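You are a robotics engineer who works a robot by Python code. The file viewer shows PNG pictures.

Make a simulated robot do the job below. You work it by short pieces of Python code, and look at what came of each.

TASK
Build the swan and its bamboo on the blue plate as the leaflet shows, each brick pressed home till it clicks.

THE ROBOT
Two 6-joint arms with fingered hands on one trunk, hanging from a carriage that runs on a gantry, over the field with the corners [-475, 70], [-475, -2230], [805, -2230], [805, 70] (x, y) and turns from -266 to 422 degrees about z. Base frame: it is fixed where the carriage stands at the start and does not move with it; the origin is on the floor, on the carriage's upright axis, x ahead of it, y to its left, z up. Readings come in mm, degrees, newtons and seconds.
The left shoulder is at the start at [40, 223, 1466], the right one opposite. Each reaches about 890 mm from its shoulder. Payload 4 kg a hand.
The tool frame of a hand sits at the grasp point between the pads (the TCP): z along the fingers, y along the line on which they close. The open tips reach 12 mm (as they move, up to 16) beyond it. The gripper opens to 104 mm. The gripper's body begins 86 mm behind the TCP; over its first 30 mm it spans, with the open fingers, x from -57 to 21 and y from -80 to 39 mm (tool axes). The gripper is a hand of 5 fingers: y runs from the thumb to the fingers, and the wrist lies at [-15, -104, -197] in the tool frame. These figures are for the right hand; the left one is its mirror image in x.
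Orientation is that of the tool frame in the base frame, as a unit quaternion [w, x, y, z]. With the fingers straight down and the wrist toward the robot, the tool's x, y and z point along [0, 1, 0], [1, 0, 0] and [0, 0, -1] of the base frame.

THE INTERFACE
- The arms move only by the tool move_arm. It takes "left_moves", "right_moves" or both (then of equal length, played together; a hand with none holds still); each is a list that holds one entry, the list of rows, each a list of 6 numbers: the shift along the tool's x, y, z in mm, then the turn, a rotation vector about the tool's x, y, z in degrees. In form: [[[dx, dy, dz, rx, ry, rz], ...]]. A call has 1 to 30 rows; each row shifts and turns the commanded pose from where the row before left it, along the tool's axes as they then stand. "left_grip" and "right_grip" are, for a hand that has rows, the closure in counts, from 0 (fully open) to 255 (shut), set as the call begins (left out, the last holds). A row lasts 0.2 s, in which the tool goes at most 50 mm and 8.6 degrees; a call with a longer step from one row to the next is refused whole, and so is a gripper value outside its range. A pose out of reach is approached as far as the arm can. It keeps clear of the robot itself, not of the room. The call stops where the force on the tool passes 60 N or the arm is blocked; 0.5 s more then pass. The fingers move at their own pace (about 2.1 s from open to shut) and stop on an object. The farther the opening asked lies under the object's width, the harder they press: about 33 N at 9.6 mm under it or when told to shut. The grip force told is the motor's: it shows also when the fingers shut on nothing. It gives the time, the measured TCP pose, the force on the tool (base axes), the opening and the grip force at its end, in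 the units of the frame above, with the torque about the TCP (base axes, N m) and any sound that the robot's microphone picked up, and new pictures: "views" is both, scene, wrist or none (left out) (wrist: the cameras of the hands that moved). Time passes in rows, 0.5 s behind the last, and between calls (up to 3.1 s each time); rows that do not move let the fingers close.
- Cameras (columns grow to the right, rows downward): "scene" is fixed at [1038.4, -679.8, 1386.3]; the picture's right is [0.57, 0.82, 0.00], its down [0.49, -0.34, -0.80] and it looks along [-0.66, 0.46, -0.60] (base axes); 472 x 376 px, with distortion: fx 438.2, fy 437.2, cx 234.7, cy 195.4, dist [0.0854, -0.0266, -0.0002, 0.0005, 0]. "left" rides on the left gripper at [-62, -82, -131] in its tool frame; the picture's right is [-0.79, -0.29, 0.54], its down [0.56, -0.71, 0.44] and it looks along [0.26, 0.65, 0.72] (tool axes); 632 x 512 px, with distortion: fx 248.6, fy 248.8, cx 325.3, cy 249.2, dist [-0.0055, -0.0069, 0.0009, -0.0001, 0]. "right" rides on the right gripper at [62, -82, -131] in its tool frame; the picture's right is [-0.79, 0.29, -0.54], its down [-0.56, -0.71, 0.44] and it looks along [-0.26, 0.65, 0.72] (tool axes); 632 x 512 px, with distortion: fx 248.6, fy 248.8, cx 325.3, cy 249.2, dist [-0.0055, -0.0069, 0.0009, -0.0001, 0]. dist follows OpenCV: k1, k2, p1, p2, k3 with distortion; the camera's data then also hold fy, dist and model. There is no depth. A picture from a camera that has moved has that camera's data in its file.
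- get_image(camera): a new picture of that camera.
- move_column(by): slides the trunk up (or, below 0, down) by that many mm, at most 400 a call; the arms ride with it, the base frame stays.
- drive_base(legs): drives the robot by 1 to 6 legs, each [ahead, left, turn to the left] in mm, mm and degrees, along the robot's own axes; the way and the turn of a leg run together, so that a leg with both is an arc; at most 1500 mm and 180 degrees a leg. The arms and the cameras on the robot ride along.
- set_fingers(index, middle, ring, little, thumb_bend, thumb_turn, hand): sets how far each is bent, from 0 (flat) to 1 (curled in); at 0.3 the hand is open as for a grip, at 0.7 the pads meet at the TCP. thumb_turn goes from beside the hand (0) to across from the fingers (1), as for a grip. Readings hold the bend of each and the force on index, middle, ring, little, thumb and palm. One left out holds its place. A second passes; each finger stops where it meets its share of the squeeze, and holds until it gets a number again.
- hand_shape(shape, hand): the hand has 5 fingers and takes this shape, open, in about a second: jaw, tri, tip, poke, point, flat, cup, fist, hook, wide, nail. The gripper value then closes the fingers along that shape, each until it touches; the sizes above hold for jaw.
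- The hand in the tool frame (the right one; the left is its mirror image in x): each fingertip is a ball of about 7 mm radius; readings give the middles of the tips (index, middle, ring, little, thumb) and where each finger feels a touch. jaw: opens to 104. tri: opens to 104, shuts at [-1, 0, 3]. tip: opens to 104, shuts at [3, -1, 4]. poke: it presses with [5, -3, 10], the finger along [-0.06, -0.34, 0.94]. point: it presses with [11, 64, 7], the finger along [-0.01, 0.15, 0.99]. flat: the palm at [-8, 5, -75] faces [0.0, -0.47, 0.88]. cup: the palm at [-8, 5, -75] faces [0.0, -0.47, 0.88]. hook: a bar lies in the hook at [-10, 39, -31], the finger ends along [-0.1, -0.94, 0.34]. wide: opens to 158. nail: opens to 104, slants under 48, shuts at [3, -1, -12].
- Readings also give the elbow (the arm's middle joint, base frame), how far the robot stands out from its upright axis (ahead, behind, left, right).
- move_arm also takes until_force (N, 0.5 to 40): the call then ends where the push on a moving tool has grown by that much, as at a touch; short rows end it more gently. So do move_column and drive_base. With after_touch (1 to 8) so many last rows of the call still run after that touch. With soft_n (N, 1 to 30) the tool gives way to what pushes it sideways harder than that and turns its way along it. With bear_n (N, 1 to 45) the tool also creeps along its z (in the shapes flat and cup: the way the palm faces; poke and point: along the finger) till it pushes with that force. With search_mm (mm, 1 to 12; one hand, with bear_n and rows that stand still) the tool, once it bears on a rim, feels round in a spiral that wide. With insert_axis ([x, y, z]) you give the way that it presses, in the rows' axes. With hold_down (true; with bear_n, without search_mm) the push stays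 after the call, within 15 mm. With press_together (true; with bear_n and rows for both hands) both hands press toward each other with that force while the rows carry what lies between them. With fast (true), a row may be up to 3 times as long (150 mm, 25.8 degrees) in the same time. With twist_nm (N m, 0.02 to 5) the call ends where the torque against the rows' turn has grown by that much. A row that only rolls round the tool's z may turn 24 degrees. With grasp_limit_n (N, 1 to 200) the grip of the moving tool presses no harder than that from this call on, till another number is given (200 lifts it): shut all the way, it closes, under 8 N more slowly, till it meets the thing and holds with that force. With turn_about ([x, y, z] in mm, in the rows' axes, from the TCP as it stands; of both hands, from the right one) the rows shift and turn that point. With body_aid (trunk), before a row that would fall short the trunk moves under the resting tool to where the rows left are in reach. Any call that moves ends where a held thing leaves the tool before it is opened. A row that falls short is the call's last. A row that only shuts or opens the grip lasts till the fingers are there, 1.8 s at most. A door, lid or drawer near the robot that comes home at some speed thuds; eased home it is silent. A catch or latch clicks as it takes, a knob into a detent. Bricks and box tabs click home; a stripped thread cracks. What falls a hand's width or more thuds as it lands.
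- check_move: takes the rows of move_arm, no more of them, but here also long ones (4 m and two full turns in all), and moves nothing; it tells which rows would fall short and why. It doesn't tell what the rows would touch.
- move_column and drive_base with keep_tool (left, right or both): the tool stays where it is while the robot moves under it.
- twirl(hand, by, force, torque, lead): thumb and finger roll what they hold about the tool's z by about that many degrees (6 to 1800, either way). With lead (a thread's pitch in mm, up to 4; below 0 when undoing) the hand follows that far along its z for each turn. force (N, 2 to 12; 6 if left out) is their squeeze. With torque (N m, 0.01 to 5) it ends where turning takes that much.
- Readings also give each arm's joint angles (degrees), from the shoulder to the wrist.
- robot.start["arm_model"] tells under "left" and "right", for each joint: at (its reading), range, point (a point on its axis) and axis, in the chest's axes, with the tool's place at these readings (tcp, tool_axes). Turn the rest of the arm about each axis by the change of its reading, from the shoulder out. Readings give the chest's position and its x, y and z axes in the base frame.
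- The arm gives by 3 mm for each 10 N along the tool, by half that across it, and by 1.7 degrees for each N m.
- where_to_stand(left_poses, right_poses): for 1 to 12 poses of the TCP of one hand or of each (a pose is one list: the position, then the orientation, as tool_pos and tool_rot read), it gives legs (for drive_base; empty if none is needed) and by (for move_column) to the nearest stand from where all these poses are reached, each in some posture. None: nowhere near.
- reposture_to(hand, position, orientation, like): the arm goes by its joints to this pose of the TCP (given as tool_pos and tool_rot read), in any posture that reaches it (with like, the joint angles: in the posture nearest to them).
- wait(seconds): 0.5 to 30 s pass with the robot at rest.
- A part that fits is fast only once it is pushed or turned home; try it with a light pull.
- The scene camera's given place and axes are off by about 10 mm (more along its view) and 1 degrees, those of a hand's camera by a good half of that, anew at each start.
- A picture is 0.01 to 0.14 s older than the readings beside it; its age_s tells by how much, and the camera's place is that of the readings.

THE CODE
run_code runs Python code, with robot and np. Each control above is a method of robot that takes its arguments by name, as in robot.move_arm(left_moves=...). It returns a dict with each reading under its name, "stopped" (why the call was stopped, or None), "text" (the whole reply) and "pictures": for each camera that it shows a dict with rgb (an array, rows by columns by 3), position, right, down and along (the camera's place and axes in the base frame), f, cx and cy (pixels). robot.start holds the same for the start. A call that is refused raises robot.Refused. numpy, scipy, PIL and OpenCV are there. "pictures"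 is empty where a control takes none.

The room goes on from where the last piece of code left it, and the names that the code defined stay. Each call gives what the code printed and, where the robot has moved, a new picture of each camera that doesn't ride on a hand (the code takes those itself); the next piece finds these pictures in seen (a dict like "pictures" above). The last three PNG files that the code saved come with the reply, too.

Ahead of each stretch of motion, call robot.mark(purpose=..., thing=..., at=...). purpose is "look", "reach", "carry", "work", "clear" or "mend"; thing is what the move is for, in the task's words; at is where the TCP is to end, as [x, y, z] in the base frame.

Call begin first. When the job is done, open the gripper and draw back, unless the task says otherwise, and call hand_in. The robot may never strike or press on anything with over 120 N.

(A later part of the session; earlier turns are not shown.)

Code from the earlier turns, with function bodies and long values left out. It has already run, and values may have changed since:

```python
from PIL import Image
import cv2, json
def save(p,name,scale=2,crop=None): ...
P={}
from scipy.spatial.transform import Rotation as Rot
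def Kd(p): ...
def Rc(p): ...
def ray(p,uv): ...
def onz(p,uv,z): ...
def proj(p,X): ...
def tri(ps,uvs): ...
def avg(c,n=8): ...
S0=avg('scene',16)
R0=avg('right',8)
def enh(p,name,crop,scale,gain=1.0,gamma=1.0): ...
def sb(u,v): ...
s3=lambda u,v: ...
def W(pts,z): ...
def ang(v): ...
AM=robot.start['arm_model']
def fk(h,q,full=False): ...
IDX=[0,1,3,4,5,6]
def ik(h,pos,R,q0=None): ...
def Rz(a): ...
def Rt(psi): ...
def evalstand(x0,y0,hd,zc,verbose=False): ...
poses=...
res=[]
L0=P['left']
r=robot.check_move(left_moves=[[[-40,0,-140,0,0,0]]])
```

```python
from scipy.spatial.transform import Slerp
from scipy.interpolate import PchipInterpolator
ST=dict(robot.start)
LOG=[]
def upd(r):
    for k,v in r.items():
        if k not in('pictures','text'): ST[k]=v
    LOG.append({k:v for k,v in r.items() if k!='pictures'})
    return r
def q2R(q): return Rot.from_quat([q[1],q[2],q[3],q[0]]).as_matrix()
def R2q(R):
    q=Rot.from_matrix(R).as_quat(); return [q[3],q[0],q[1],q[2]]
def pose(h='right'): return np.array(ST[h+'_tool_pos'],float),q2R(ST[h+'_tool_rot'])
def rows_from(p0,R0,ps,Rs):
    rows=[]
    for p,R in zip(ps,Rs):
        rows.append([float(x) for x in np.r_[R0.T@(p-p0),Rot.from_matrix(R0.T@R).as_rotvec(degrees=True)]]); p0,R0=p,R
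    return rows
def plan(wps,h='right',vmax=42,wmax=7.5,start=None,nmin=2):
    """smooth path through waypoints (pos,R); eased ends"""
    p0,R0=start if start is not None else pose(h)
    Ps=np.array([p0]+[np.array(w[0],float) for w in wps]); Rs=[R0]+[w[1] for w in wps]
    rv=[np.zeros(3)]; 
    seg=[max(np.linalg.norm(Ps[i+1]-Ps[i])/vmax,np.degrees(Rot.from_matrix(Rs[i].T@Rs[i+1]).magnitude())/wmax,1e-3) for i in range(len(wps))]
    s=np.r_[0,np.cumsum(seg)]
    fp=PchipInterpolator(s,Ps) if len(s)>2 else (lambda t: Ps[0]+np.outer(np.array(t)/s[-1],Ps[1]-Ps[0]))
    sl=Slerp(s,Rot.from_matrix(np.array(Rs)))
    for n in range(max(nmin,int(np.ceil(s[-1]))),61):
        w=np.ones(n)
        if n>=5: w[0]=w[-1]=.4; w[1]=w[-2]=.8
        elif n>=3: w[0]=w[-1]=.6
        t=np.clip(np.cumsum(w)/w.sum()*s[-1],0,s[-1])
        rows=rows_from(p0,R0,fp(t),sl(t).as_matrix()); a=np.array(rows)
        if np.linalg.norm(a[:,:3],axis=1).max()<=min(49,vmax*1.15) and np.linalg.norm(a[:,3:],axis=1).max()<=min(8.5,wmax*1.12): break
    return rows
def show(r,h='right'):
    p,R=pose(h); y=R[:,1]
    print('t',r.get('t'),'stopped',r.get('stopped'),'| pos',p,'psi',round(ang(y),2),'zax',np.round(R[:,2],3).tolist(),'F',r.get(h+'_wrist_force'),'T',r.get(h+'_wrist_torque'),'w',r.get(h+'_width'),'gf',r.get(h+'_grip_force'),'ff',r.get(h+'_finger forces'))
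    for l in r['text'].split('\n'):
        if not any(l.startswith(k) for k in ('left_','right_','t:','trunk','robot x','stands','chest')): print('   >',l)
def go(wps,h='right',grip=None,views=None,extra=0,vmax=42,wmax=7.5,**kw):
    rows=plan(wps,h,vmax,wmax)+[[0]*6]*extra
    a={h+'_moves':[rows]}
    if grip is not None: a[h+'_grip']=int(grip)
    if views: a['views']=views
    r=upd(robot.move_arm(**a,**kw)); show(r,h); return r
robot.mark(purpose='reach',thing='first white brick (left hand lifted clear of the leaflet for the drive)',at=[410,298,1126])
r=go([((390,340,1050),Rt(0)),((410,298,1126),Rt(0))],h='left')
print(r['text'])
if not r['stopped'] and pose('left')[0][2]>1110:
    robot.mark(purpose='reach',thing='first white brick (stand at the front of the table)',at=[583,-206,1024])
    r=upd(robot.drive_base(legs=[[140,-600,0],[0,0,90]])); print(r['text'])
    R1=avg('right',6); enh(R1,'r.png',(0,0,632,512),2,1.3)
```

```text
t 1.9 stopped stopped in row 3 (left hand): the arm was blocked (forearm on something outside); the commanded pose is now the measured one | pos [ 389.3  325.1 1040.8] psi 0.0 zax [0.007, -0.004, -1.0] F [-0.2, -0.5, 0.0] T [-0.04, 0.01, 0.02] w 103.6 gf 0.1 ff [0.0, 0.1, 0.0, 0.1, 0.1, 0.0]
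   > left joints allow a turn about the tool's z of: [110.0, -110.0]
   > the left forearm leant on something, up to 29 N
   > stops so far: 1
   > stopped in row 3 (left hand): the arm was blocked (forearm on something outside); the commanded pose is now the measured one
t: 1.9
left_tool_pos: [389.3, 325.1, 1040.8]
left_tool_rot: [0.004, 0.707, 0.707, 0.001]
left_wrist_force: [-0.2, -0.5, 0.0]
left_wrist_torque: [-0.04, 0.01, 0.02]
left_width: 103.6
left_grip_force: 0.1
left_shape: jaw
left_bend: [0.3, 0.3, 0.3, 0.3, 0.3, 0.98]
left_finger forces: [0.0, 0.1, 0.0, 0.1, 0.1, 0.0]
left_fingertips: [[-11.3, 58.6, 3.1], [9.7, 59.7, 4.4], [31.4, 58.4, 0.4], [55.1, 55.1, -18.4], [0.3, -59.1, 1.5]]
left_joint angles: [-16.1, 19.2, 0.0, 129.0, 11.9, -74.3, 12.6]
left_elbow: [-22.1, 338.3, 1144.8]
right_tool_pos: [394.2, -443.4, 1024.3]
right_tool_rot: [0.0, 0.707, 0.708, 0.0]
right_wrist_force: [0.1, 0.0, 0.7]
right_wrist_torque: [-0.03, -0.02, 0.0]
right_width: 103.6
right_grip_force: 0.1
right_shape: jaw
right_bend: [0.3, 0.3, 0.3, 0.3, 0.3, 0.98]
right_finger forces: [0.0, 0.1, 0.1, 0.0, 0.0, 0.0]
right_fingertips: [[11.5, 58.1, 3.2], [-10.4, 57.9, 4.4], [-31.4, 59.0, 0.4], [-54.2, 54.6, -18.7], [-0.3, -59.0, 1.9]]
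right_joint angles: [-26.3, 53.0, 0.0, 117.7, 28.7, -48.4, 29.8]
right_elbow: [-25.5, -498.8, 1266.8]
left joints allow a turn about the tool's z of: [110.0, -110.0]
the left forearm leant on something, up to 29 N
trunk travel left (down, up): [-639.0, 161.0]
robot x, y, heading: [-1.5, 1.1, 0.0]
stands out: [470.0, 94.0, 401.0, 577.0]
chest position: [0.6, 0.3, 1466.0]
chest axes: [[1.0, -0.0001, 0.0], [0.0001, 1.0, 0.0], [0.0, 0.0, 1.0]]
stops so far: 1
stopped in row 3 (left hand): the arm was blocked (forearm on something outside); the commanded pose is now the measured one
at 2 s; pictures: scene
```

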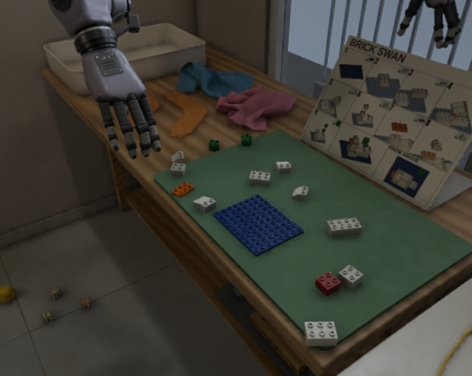

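```python
L1=avg('left',8); enh(L1,'l.png',(0,0,632,512),2,1.5,0.8)
S1=avg('scene',8); enh(S1,'s.png',(170,0,472,140),5,1.5,0.8)
enh(L0,'l0.png',(0,0,632,512),2,1.5,0.8)
print(L1['position'])
for q in [LOG[-1]['left_joint angles'],robot.start['left_joint angles']]:
    print(np.array(fk('left',q,True)[2])+[0,0,1466])
```

```text
[ 305.1  264.3 1171.5]
[[  40.   152.4 1466. ]
 [  40.   223.  1466. ]
 [  13.   256.9 1372.3]
 [ -21.   336.1 1145.4]
 [  81.2  323.4 1153.9]
 [ 283.4  341.1 1236.6]
 [ 316.7  340.9 1192.8]]
[[  40.   152.4 1466. ]
 [  40.   223.  1466. ]
 [   7.5  261.2 1375.7]
 [ -39.8  350.2 1154.9]
 [  62.4  341.2 1142.2]
 [ 276.6  362.7 1182.9]
 [ 309.7  362.7 1138.8]]
at 2 s; pictures: l.png, s.png, l0.png
```

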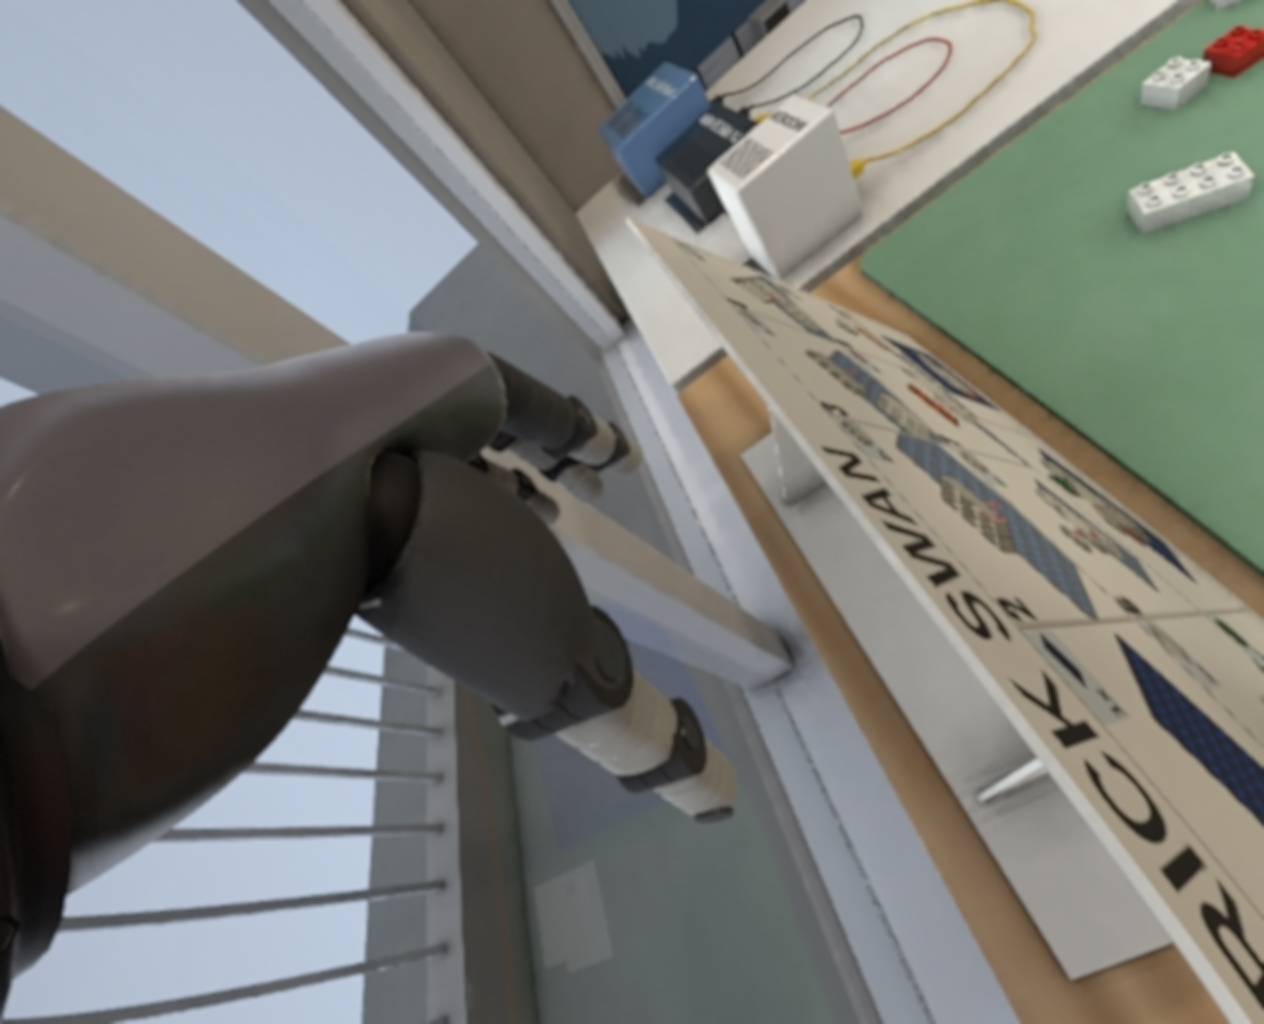

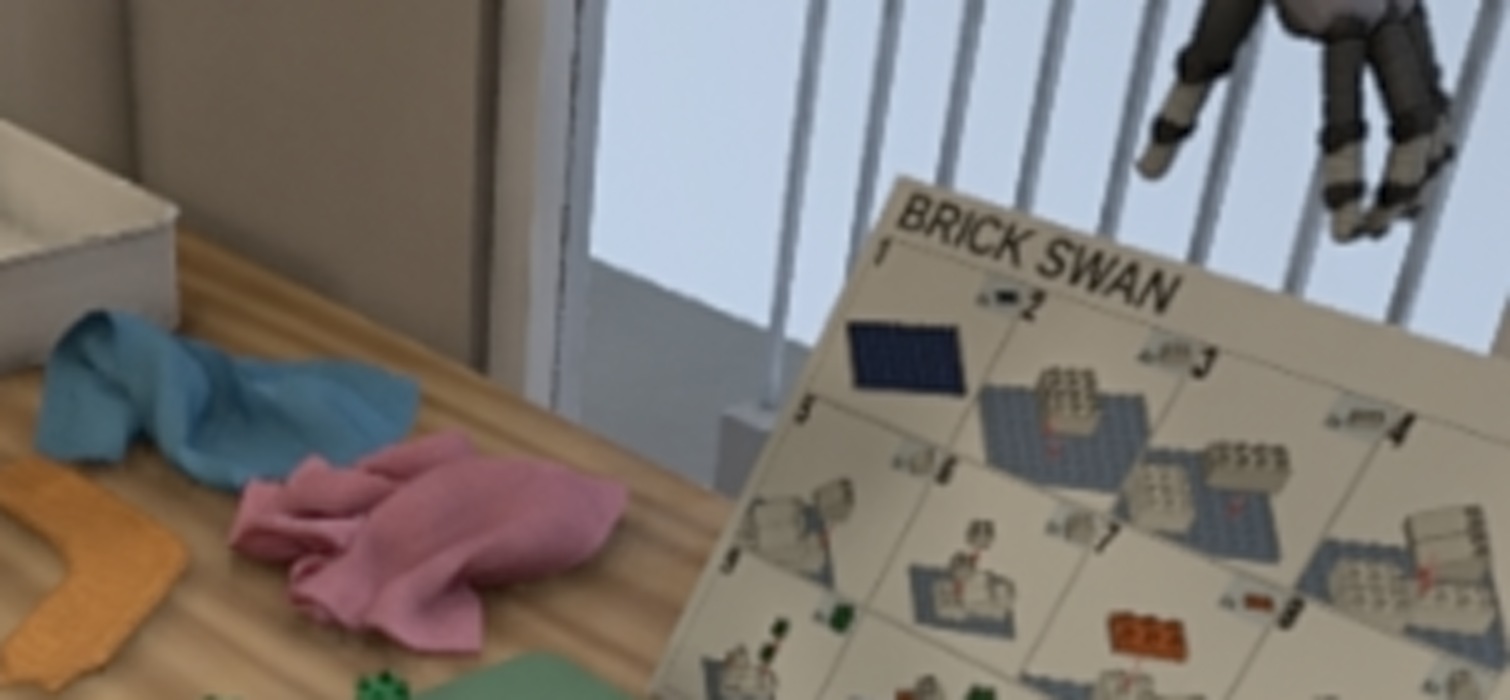

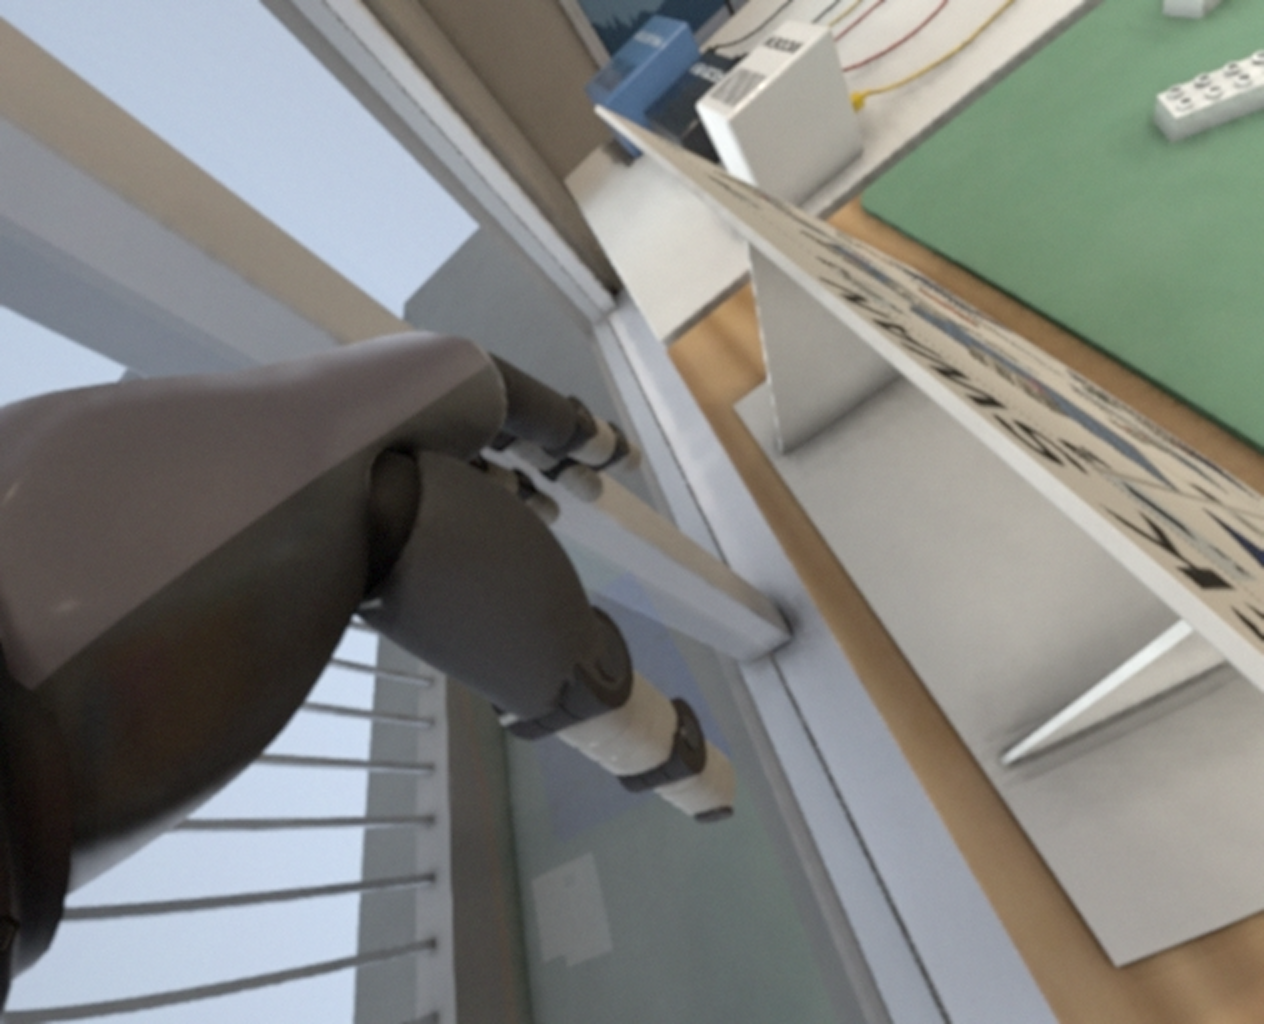

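```python
def trace(h,rows,start,q0,base=(0,0,0,1466)):
    p,R=start; q=q0; out=[]
    Rb=Rz(base[2]); o=np.array([base[0],base[1],base[3]])
    for r in rows:
        p=p+R@np.array(r[:3]); R=R@Rot.from_rotvec(r[3:],degrees=True).as_matrix()
        q,e=ik(h,Rb.T@(p-o),Rb.T@R,q); pts=fk(h,q,True)[2]
        out.append((p.copy(),q.copy(),e,Rb@pts[3]+o,Rb@pts[5]+o))
    return out
st0=(np.array(robot.start['left_tool_pos']),Rt(0))
for o in trace('left',plan([((390,340,1050),Rt(0)),((410,298,1126),Rt(0))],start=st0),st0,robot.start['left_joint angles']): print(o[0],o[3],o[4])
print()
rows=plan([((415,280,1120),Rt(0))],'left',vmax=25)
for o in trace('left',rows,pose('left'),ST['left_joint angles']): print(o[0],o[3],o[4],o[1])
```

```text
[ 384.   346.3 1015.2] [ -34.  363. 1159.] [ 279.5  361.3 1212.5]
[ 392.2  337.1 1060.8] [ -13.5  367.8 1157. ] [ 287.7  352.2 1258.1]
[ 402.7  316.  1102.7] [  23.8  334.1 1139.4] [ 298.2  331.  1300. ]
[ 410.  298. 1126.] [  56.1  292.  1127.9] [ 305.5  313.  1323.3]

[ 392.3  319.8 1050.1] [ -13.   327.8 1141.2] [ 286.6  335.6 1246.7] [-14.5  17.7   0.  130.1  11.3 -77.1  11.7]
[ 398.4  309.2 1068.8] [   4.7  309.  1133.3] [ 293.   324.7 1265.5] [-11.3  14.5   0.  132.    9.7 -82.6   9.8]
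[ 405.9  295.9 1092. ] [  30.5  281.8 1125.8] [ 300.9  311.2 1289.1] [ -6.7   9.8   0.  133.7   7.1 -89.4   6.8]
[ 412.   285.3 1110.7] [  53.7  257.7 1122.6] [ 307.3  300.4 1307.9] [ -2.8   5.8   0.  134.6   4.5 -94.7   4.1]
[ 415.  280. 1120.] [  65.8  245.2 1122.3] [ 310.5  295.  1317.3] [ -0.7   3.7   0.  135.    2.9 -97.2   2.6]
at 2 s; pictures: none, as the robot has not moved
```

```python
robot.mark(purpose='mend',thing='left hand lifted clear of the leaflet, away from the wall',at=[415,280,1120])
r=go([((415,280,1120),Rt(0))],h='left',vmax=25)
print(ST['stands out'],ST['left_elbow'])
if not r['stopped'] and pose('left')[0][2]>1110:
    robot.mark(purpose='reach',thing='first white brick (stand at the front of the table)',at=[583,-206,1024])
    r=upd(robot.drive_base(legs=[[140,-600,0],[0,0,90]])); print(r['text'])
    R1=avg('right',6); enh(R1,'r.png',(0,0,632,512),2,1.3)
```

```text
t 3.3 stopped None | pos [ 414.5  278.4 1118.9] psi 0.16 zax [-0.001, -0.004, -1.0] F [0.3, 0.5, 0.1] T [-0.02, 0.0, -0.01] w 103.6 gf 0.1 ff [0.0, 0.1, 0.0, 0.1, 0.0, 0.1]
   > left joints allow a turn about the tool's z of: [100.0, -20.0]
   > stops so far: 1
[490.0, 94.0, 342.0, 577.0] [66.3, 239.8, 1120.6]
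t: 10.4
left_tool_pos: [-142.7, -186.8, 1120.0]
left_tool_rot: [0.0, -0.004, 1.0, 0.0]
left_wrist_force: [-0.1, -0.1, 1.3]
left_wrist_torque: [0.02, -0.02, -0.01]
left_width: 103.6
left_grip_force: 0.2
left_shape: jaw
left_bend: [0.3, 0.3, 0.3, 0.3, 0.3, 0.98]
left_finger forces: [0.0, 0.0, 0.0, 0.0, 0.0, 0.0]
left_fingertips: [[-11.3, 58.6, 3.1], [9.7, 59.7, 4.4], [31.4, 58.4, 0.4], [55.1, 55.1, -18.4], [0.3, -59.1, 1.5]]
left_joint angles: [-0.9, 3.4, 0.0, 135.0, 2.7, -96.9, 2.6]
left_elbow: [-101.3, -537.5, 1123.4]
right_tool_pos: [580.9, -203.1, 1024.4]
right_tool_rot: [0.0, -0.004, 1.0, 0.001]
right_wrist_force: [0.4, -0.3, 0.0]
right_wrist_torque: [-0.02, 0.0, 0.04]
right_width: 103.6
right_grip_force: 0.0
right_shape: jaw
right_bend: [0.3, 0.3, 0.3, 0.3, 0.3, 0.98]
right_finger forces: [0.0, 0.0, 0.0, 0.0, 0.0, 0.1]
right_fingertips: [[11.5, 58.1, 3.2], [-10.4, 57.9, 4.4], [-31.4, 59.0, 0.4], [-54.2, 54.6, -18.7], [-0.3, -59.0, 1.9]]
right_joint angles: [-26.2, 53.0, 0.0, 117.7, 28.8, -48.5, 29.8]
right_elbow: [635.5, -620.6, 1266.8]
trunk travel left (down, up): [-639.0, 161.0]
robot x, y, heading: [137.2, -599.3, 90.4]
stands out: [490.0, 94.0, 342.0, 577.0]
chest position: [139.3, -598.8, 1466.1]
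chest axes: [[-0.006, 1.0, 0.0001], [-1.0, -0.006, 0.0001], [0.0001, -0.0001, 1.0]]
stops so far: 1
at 10 s; pictures: scene, r.png
```

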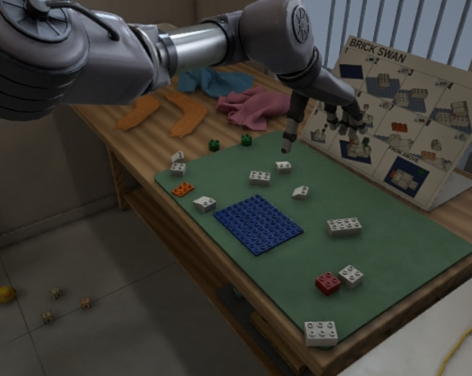

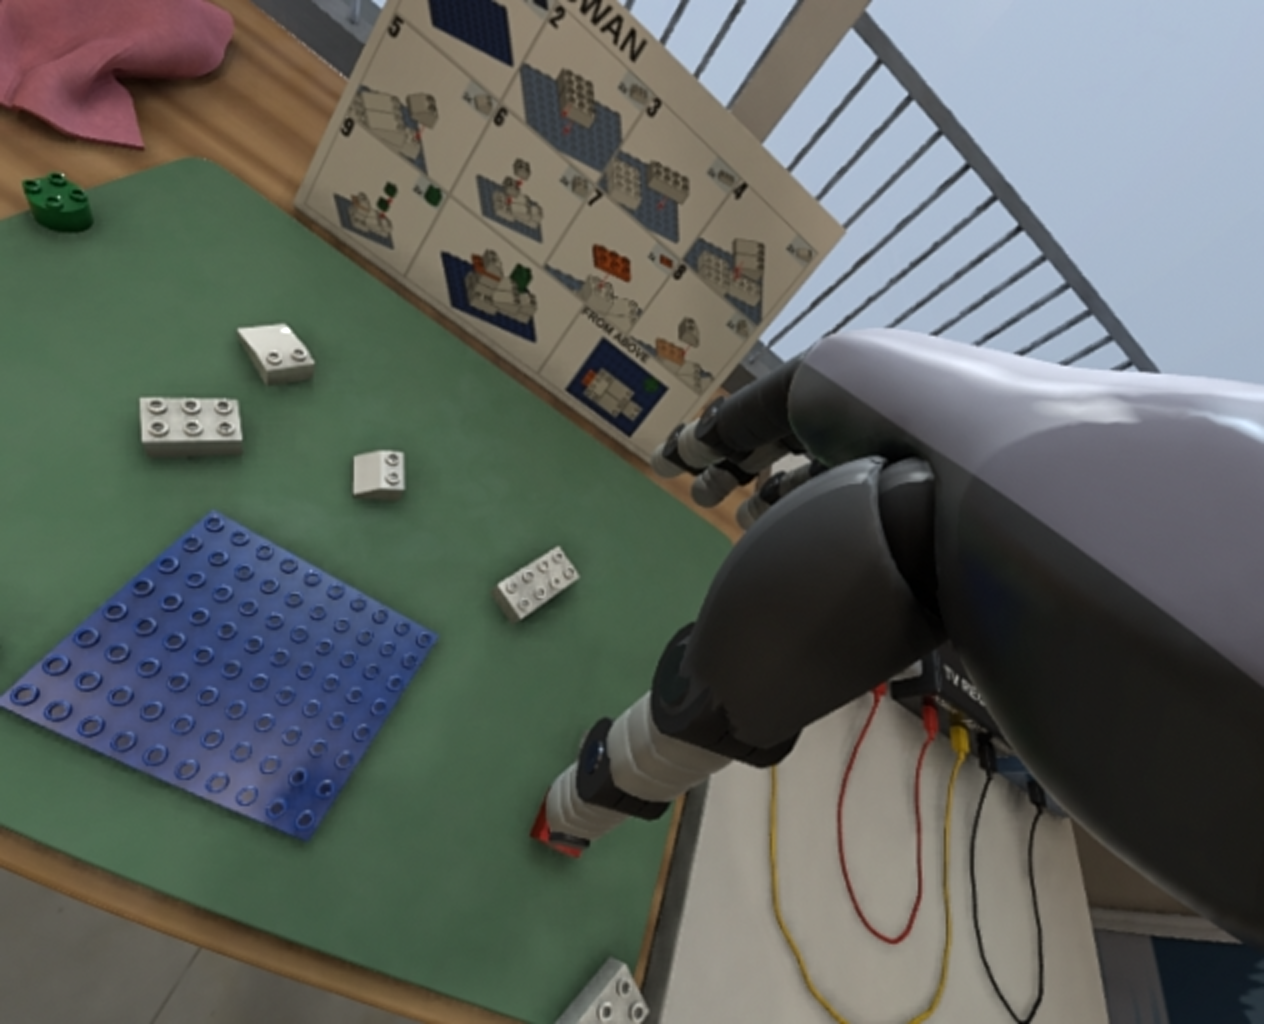

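```python
robot.mark(purpose='reach',thing='first white brick (trunk to working height)',at=[581,-203,924])
r=upd(robot.move_column(by=-100)); show(r)
R2=avg('right',10); enh(R2,'r.png',(0,0,632,512),2,1.3)
h2=lambda u,v:[(u+.5)/2-.5,(v+.5)/2-.5]
print(tri([S0,R1],[s3(903,413),h2(295,207)]))
print(tri([S0,R1],[s3(1283,628),h2(655,467)]))
print(tri([L1,R1],[h2(630,218),h2(846,231)]))
```

```text
t 12.2 stopped None | pos [ 580.  -203.9  926.3] psi 90.34 zax [-0.002, -0.0, -1.0] F [0.5, -0.5, 0.9] T [0.0, 0.01, 0.02] w 103.6 gf 0.0 ff [0.0, 0.1, 0.0, 0.1, 0.1, 0.1]
   > stops so far: 1
(array([198.2, 140.8, 732.1]), [array([-0.9,  0.5]), array([ 1.5, -0.6])])
(array([647.7, 110.9, 766.2]), [array([-0.7,  0.7]), array([ 0.7, -0.6])])
(array([ 643.4,  256.1, 1028.8]), [array([1. , 1.1]), array([ 1. , -0.5])])
at 12 s; pictures: scene, r.png
```

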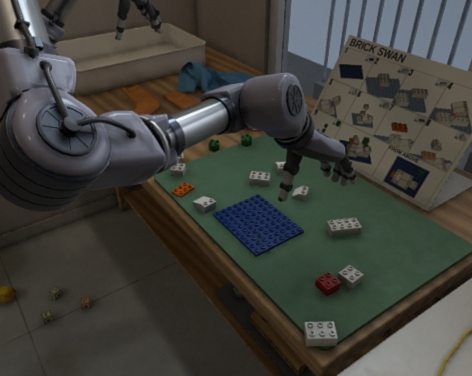

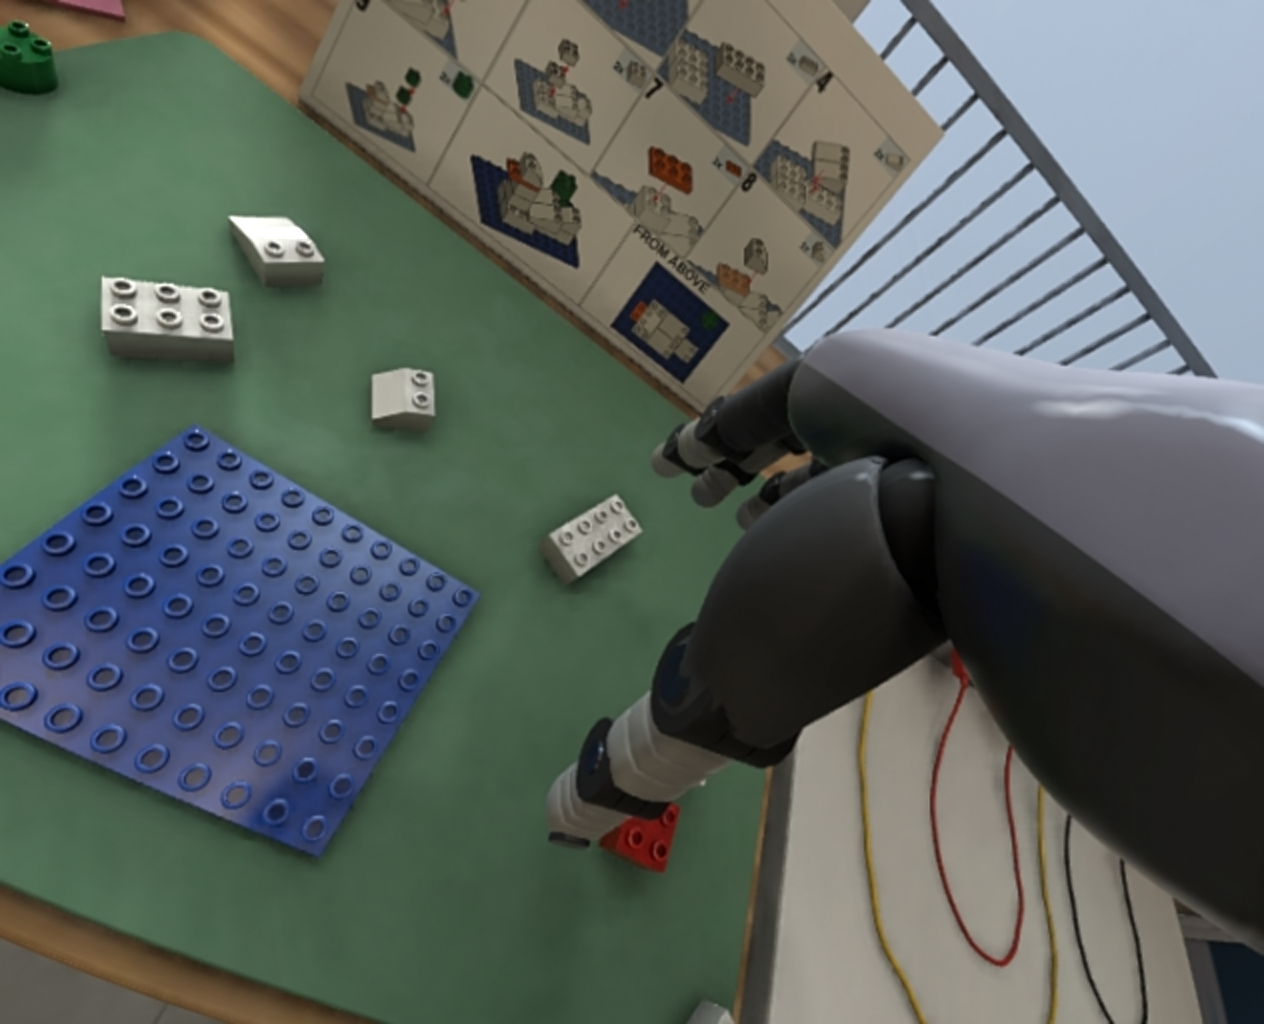

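```python
LB=np.array([647.7,110.9,766.2]); LT=np.array([643.4,256.1,1028.8]); 
lv=(LT-LB); LH=np.linalg.norm(lv); lv/=LH
X0=onz(R1,[h2(295,207)],766.2)[0]; print(X0,LH)
lu=(LB-X0); LW=np.linalg.norm(lu); lu/=LW; print(LW,lu,lv)
def rect(p,u0,u1,v0,v1,s,gain=1.6):
    us=np.arange(u0,u1,1/s); vs=np.arange(v1,v0,-1/s); U,V=np.meshgrid(us,vs)
    X=X0+U[...,None]*lu+V[...,None]*lv
    uv=proj(p,X.reshape(-1,3)).reshape(U.shape+(2,)).astype(np.float32)
    a=cv2.remap(p['f32'],uv[...,0],uv[...,1],cv2.INTER_CUBIC)
    return np.clip(a*gain,0,255).astype(np.uint8)
Image.fromarray(rect(R1,-5,LW+5,-5,LH+5,3.4)).save('a.png')
Image.fromarray(rect(R2,-5,LW+5,-5,LH+5,3.4)).save('b.png')
```

```text
[224.1 102.9 766.2] 300.1004665108003
423.6541682023432 [1. 0. 0.] [-0.   0.5  0.9]
at 12 s; pictures: a.png, b.png
```

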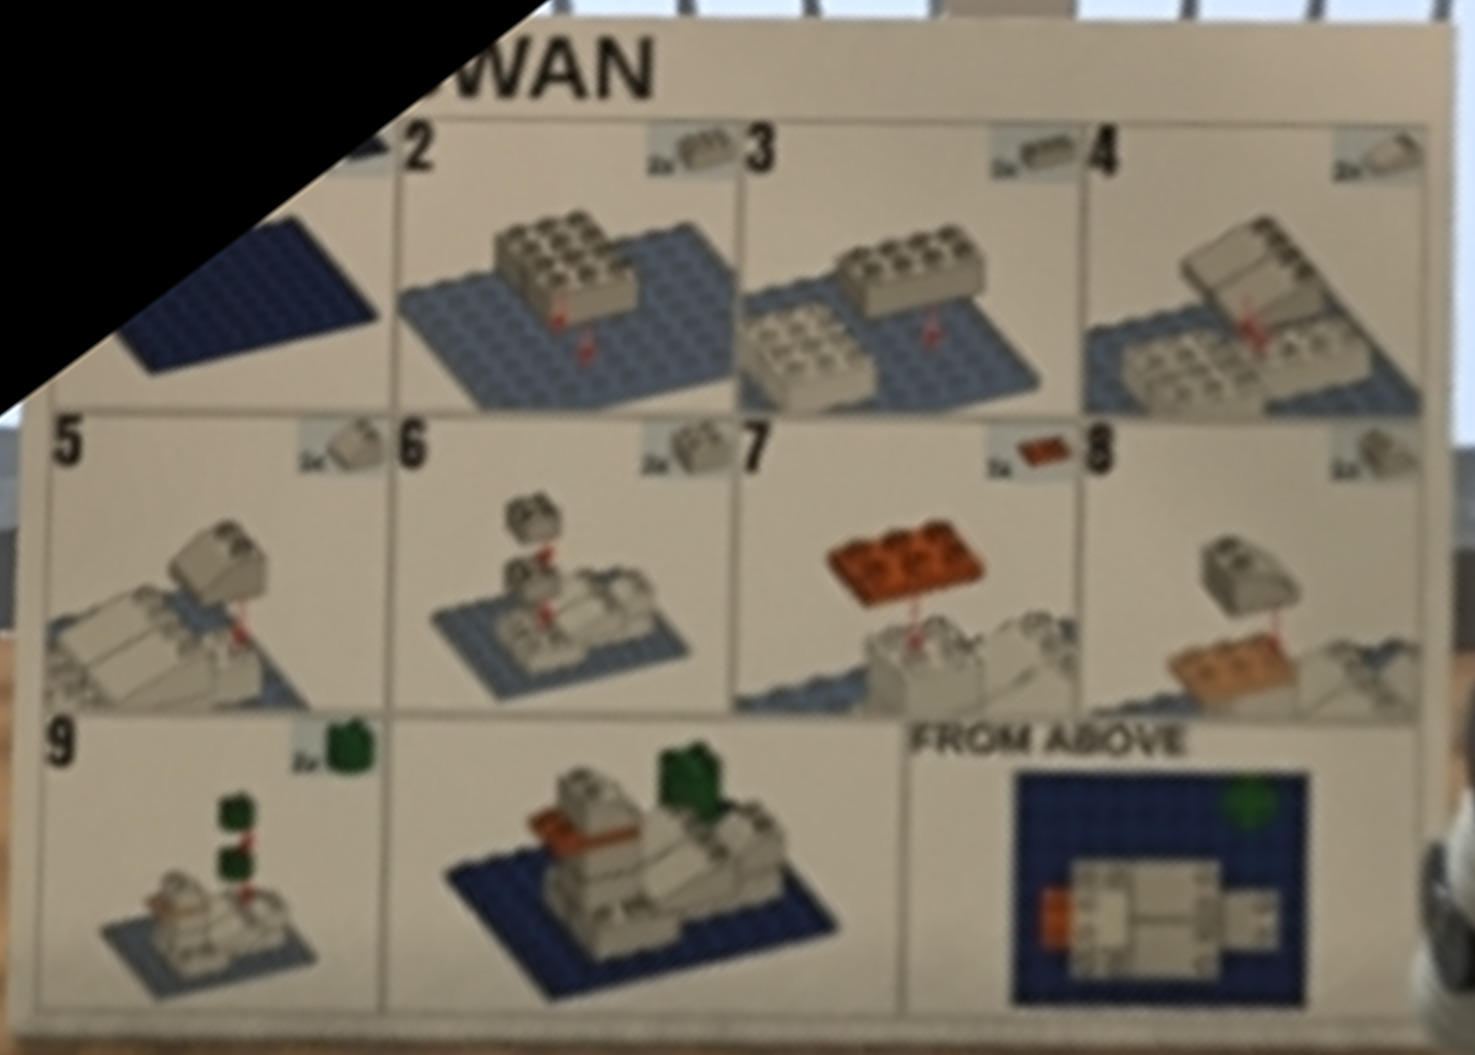

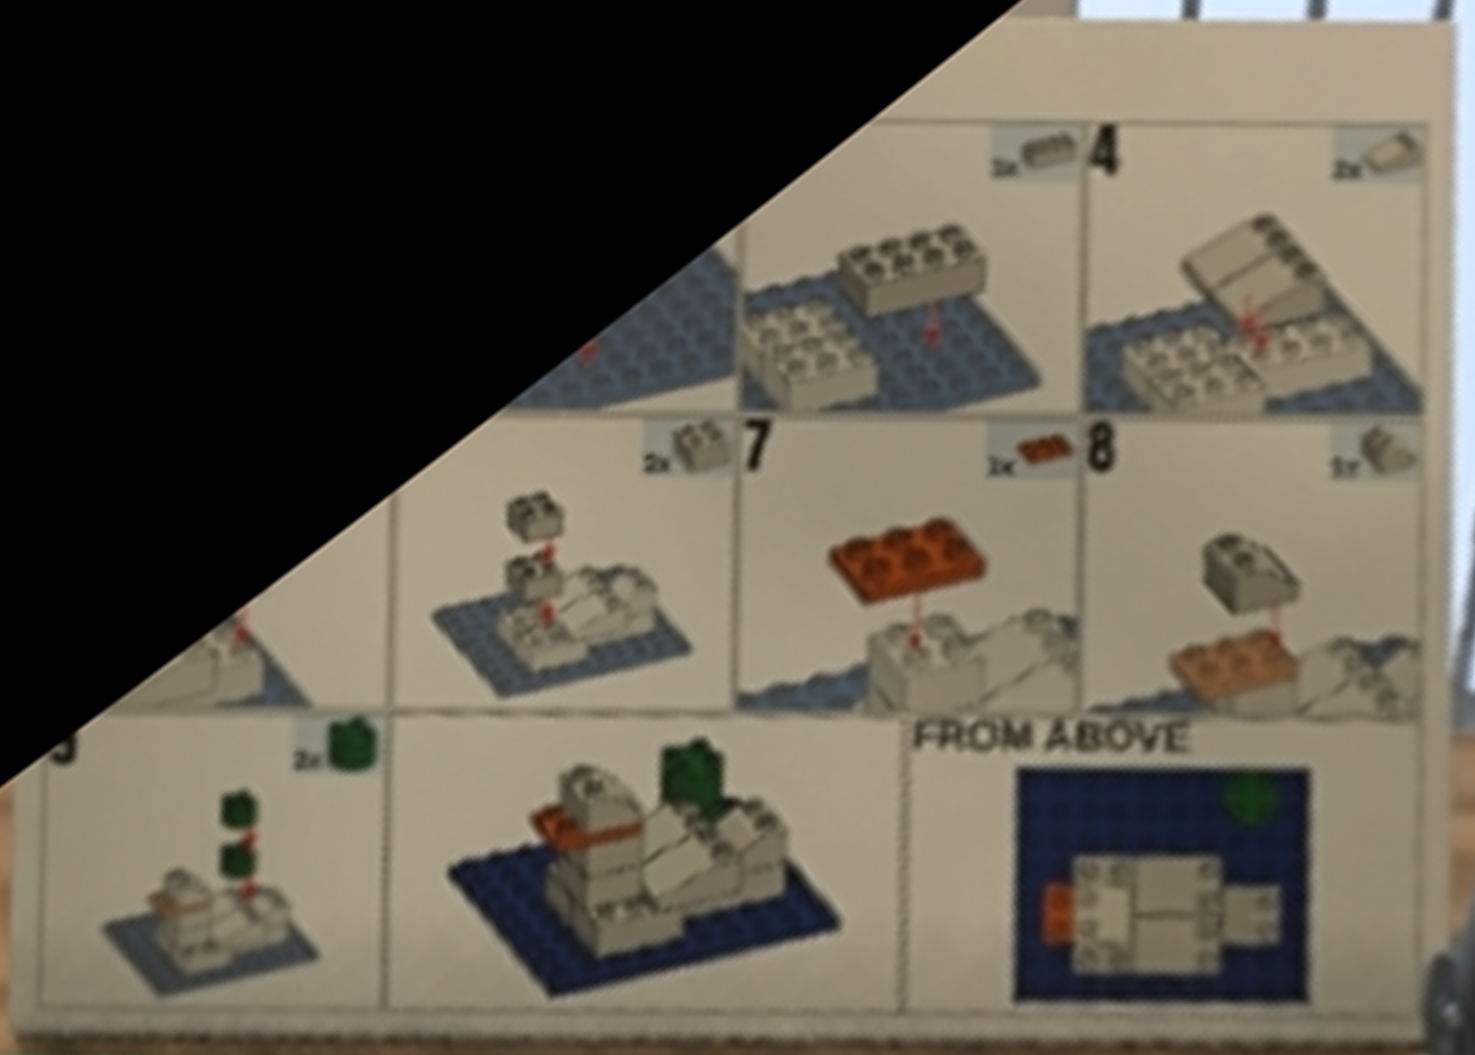

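```python
enh(R2,'a.png',(40,95,230,225),7,1.1)
enh(R2,'b.png',(0,300,180,435),7,1.8)
enh(R0,'c.png',(0,280,130,445),7,1.3)
```

```text
at 12 s; pictures: a.png, b.png, c.png
```

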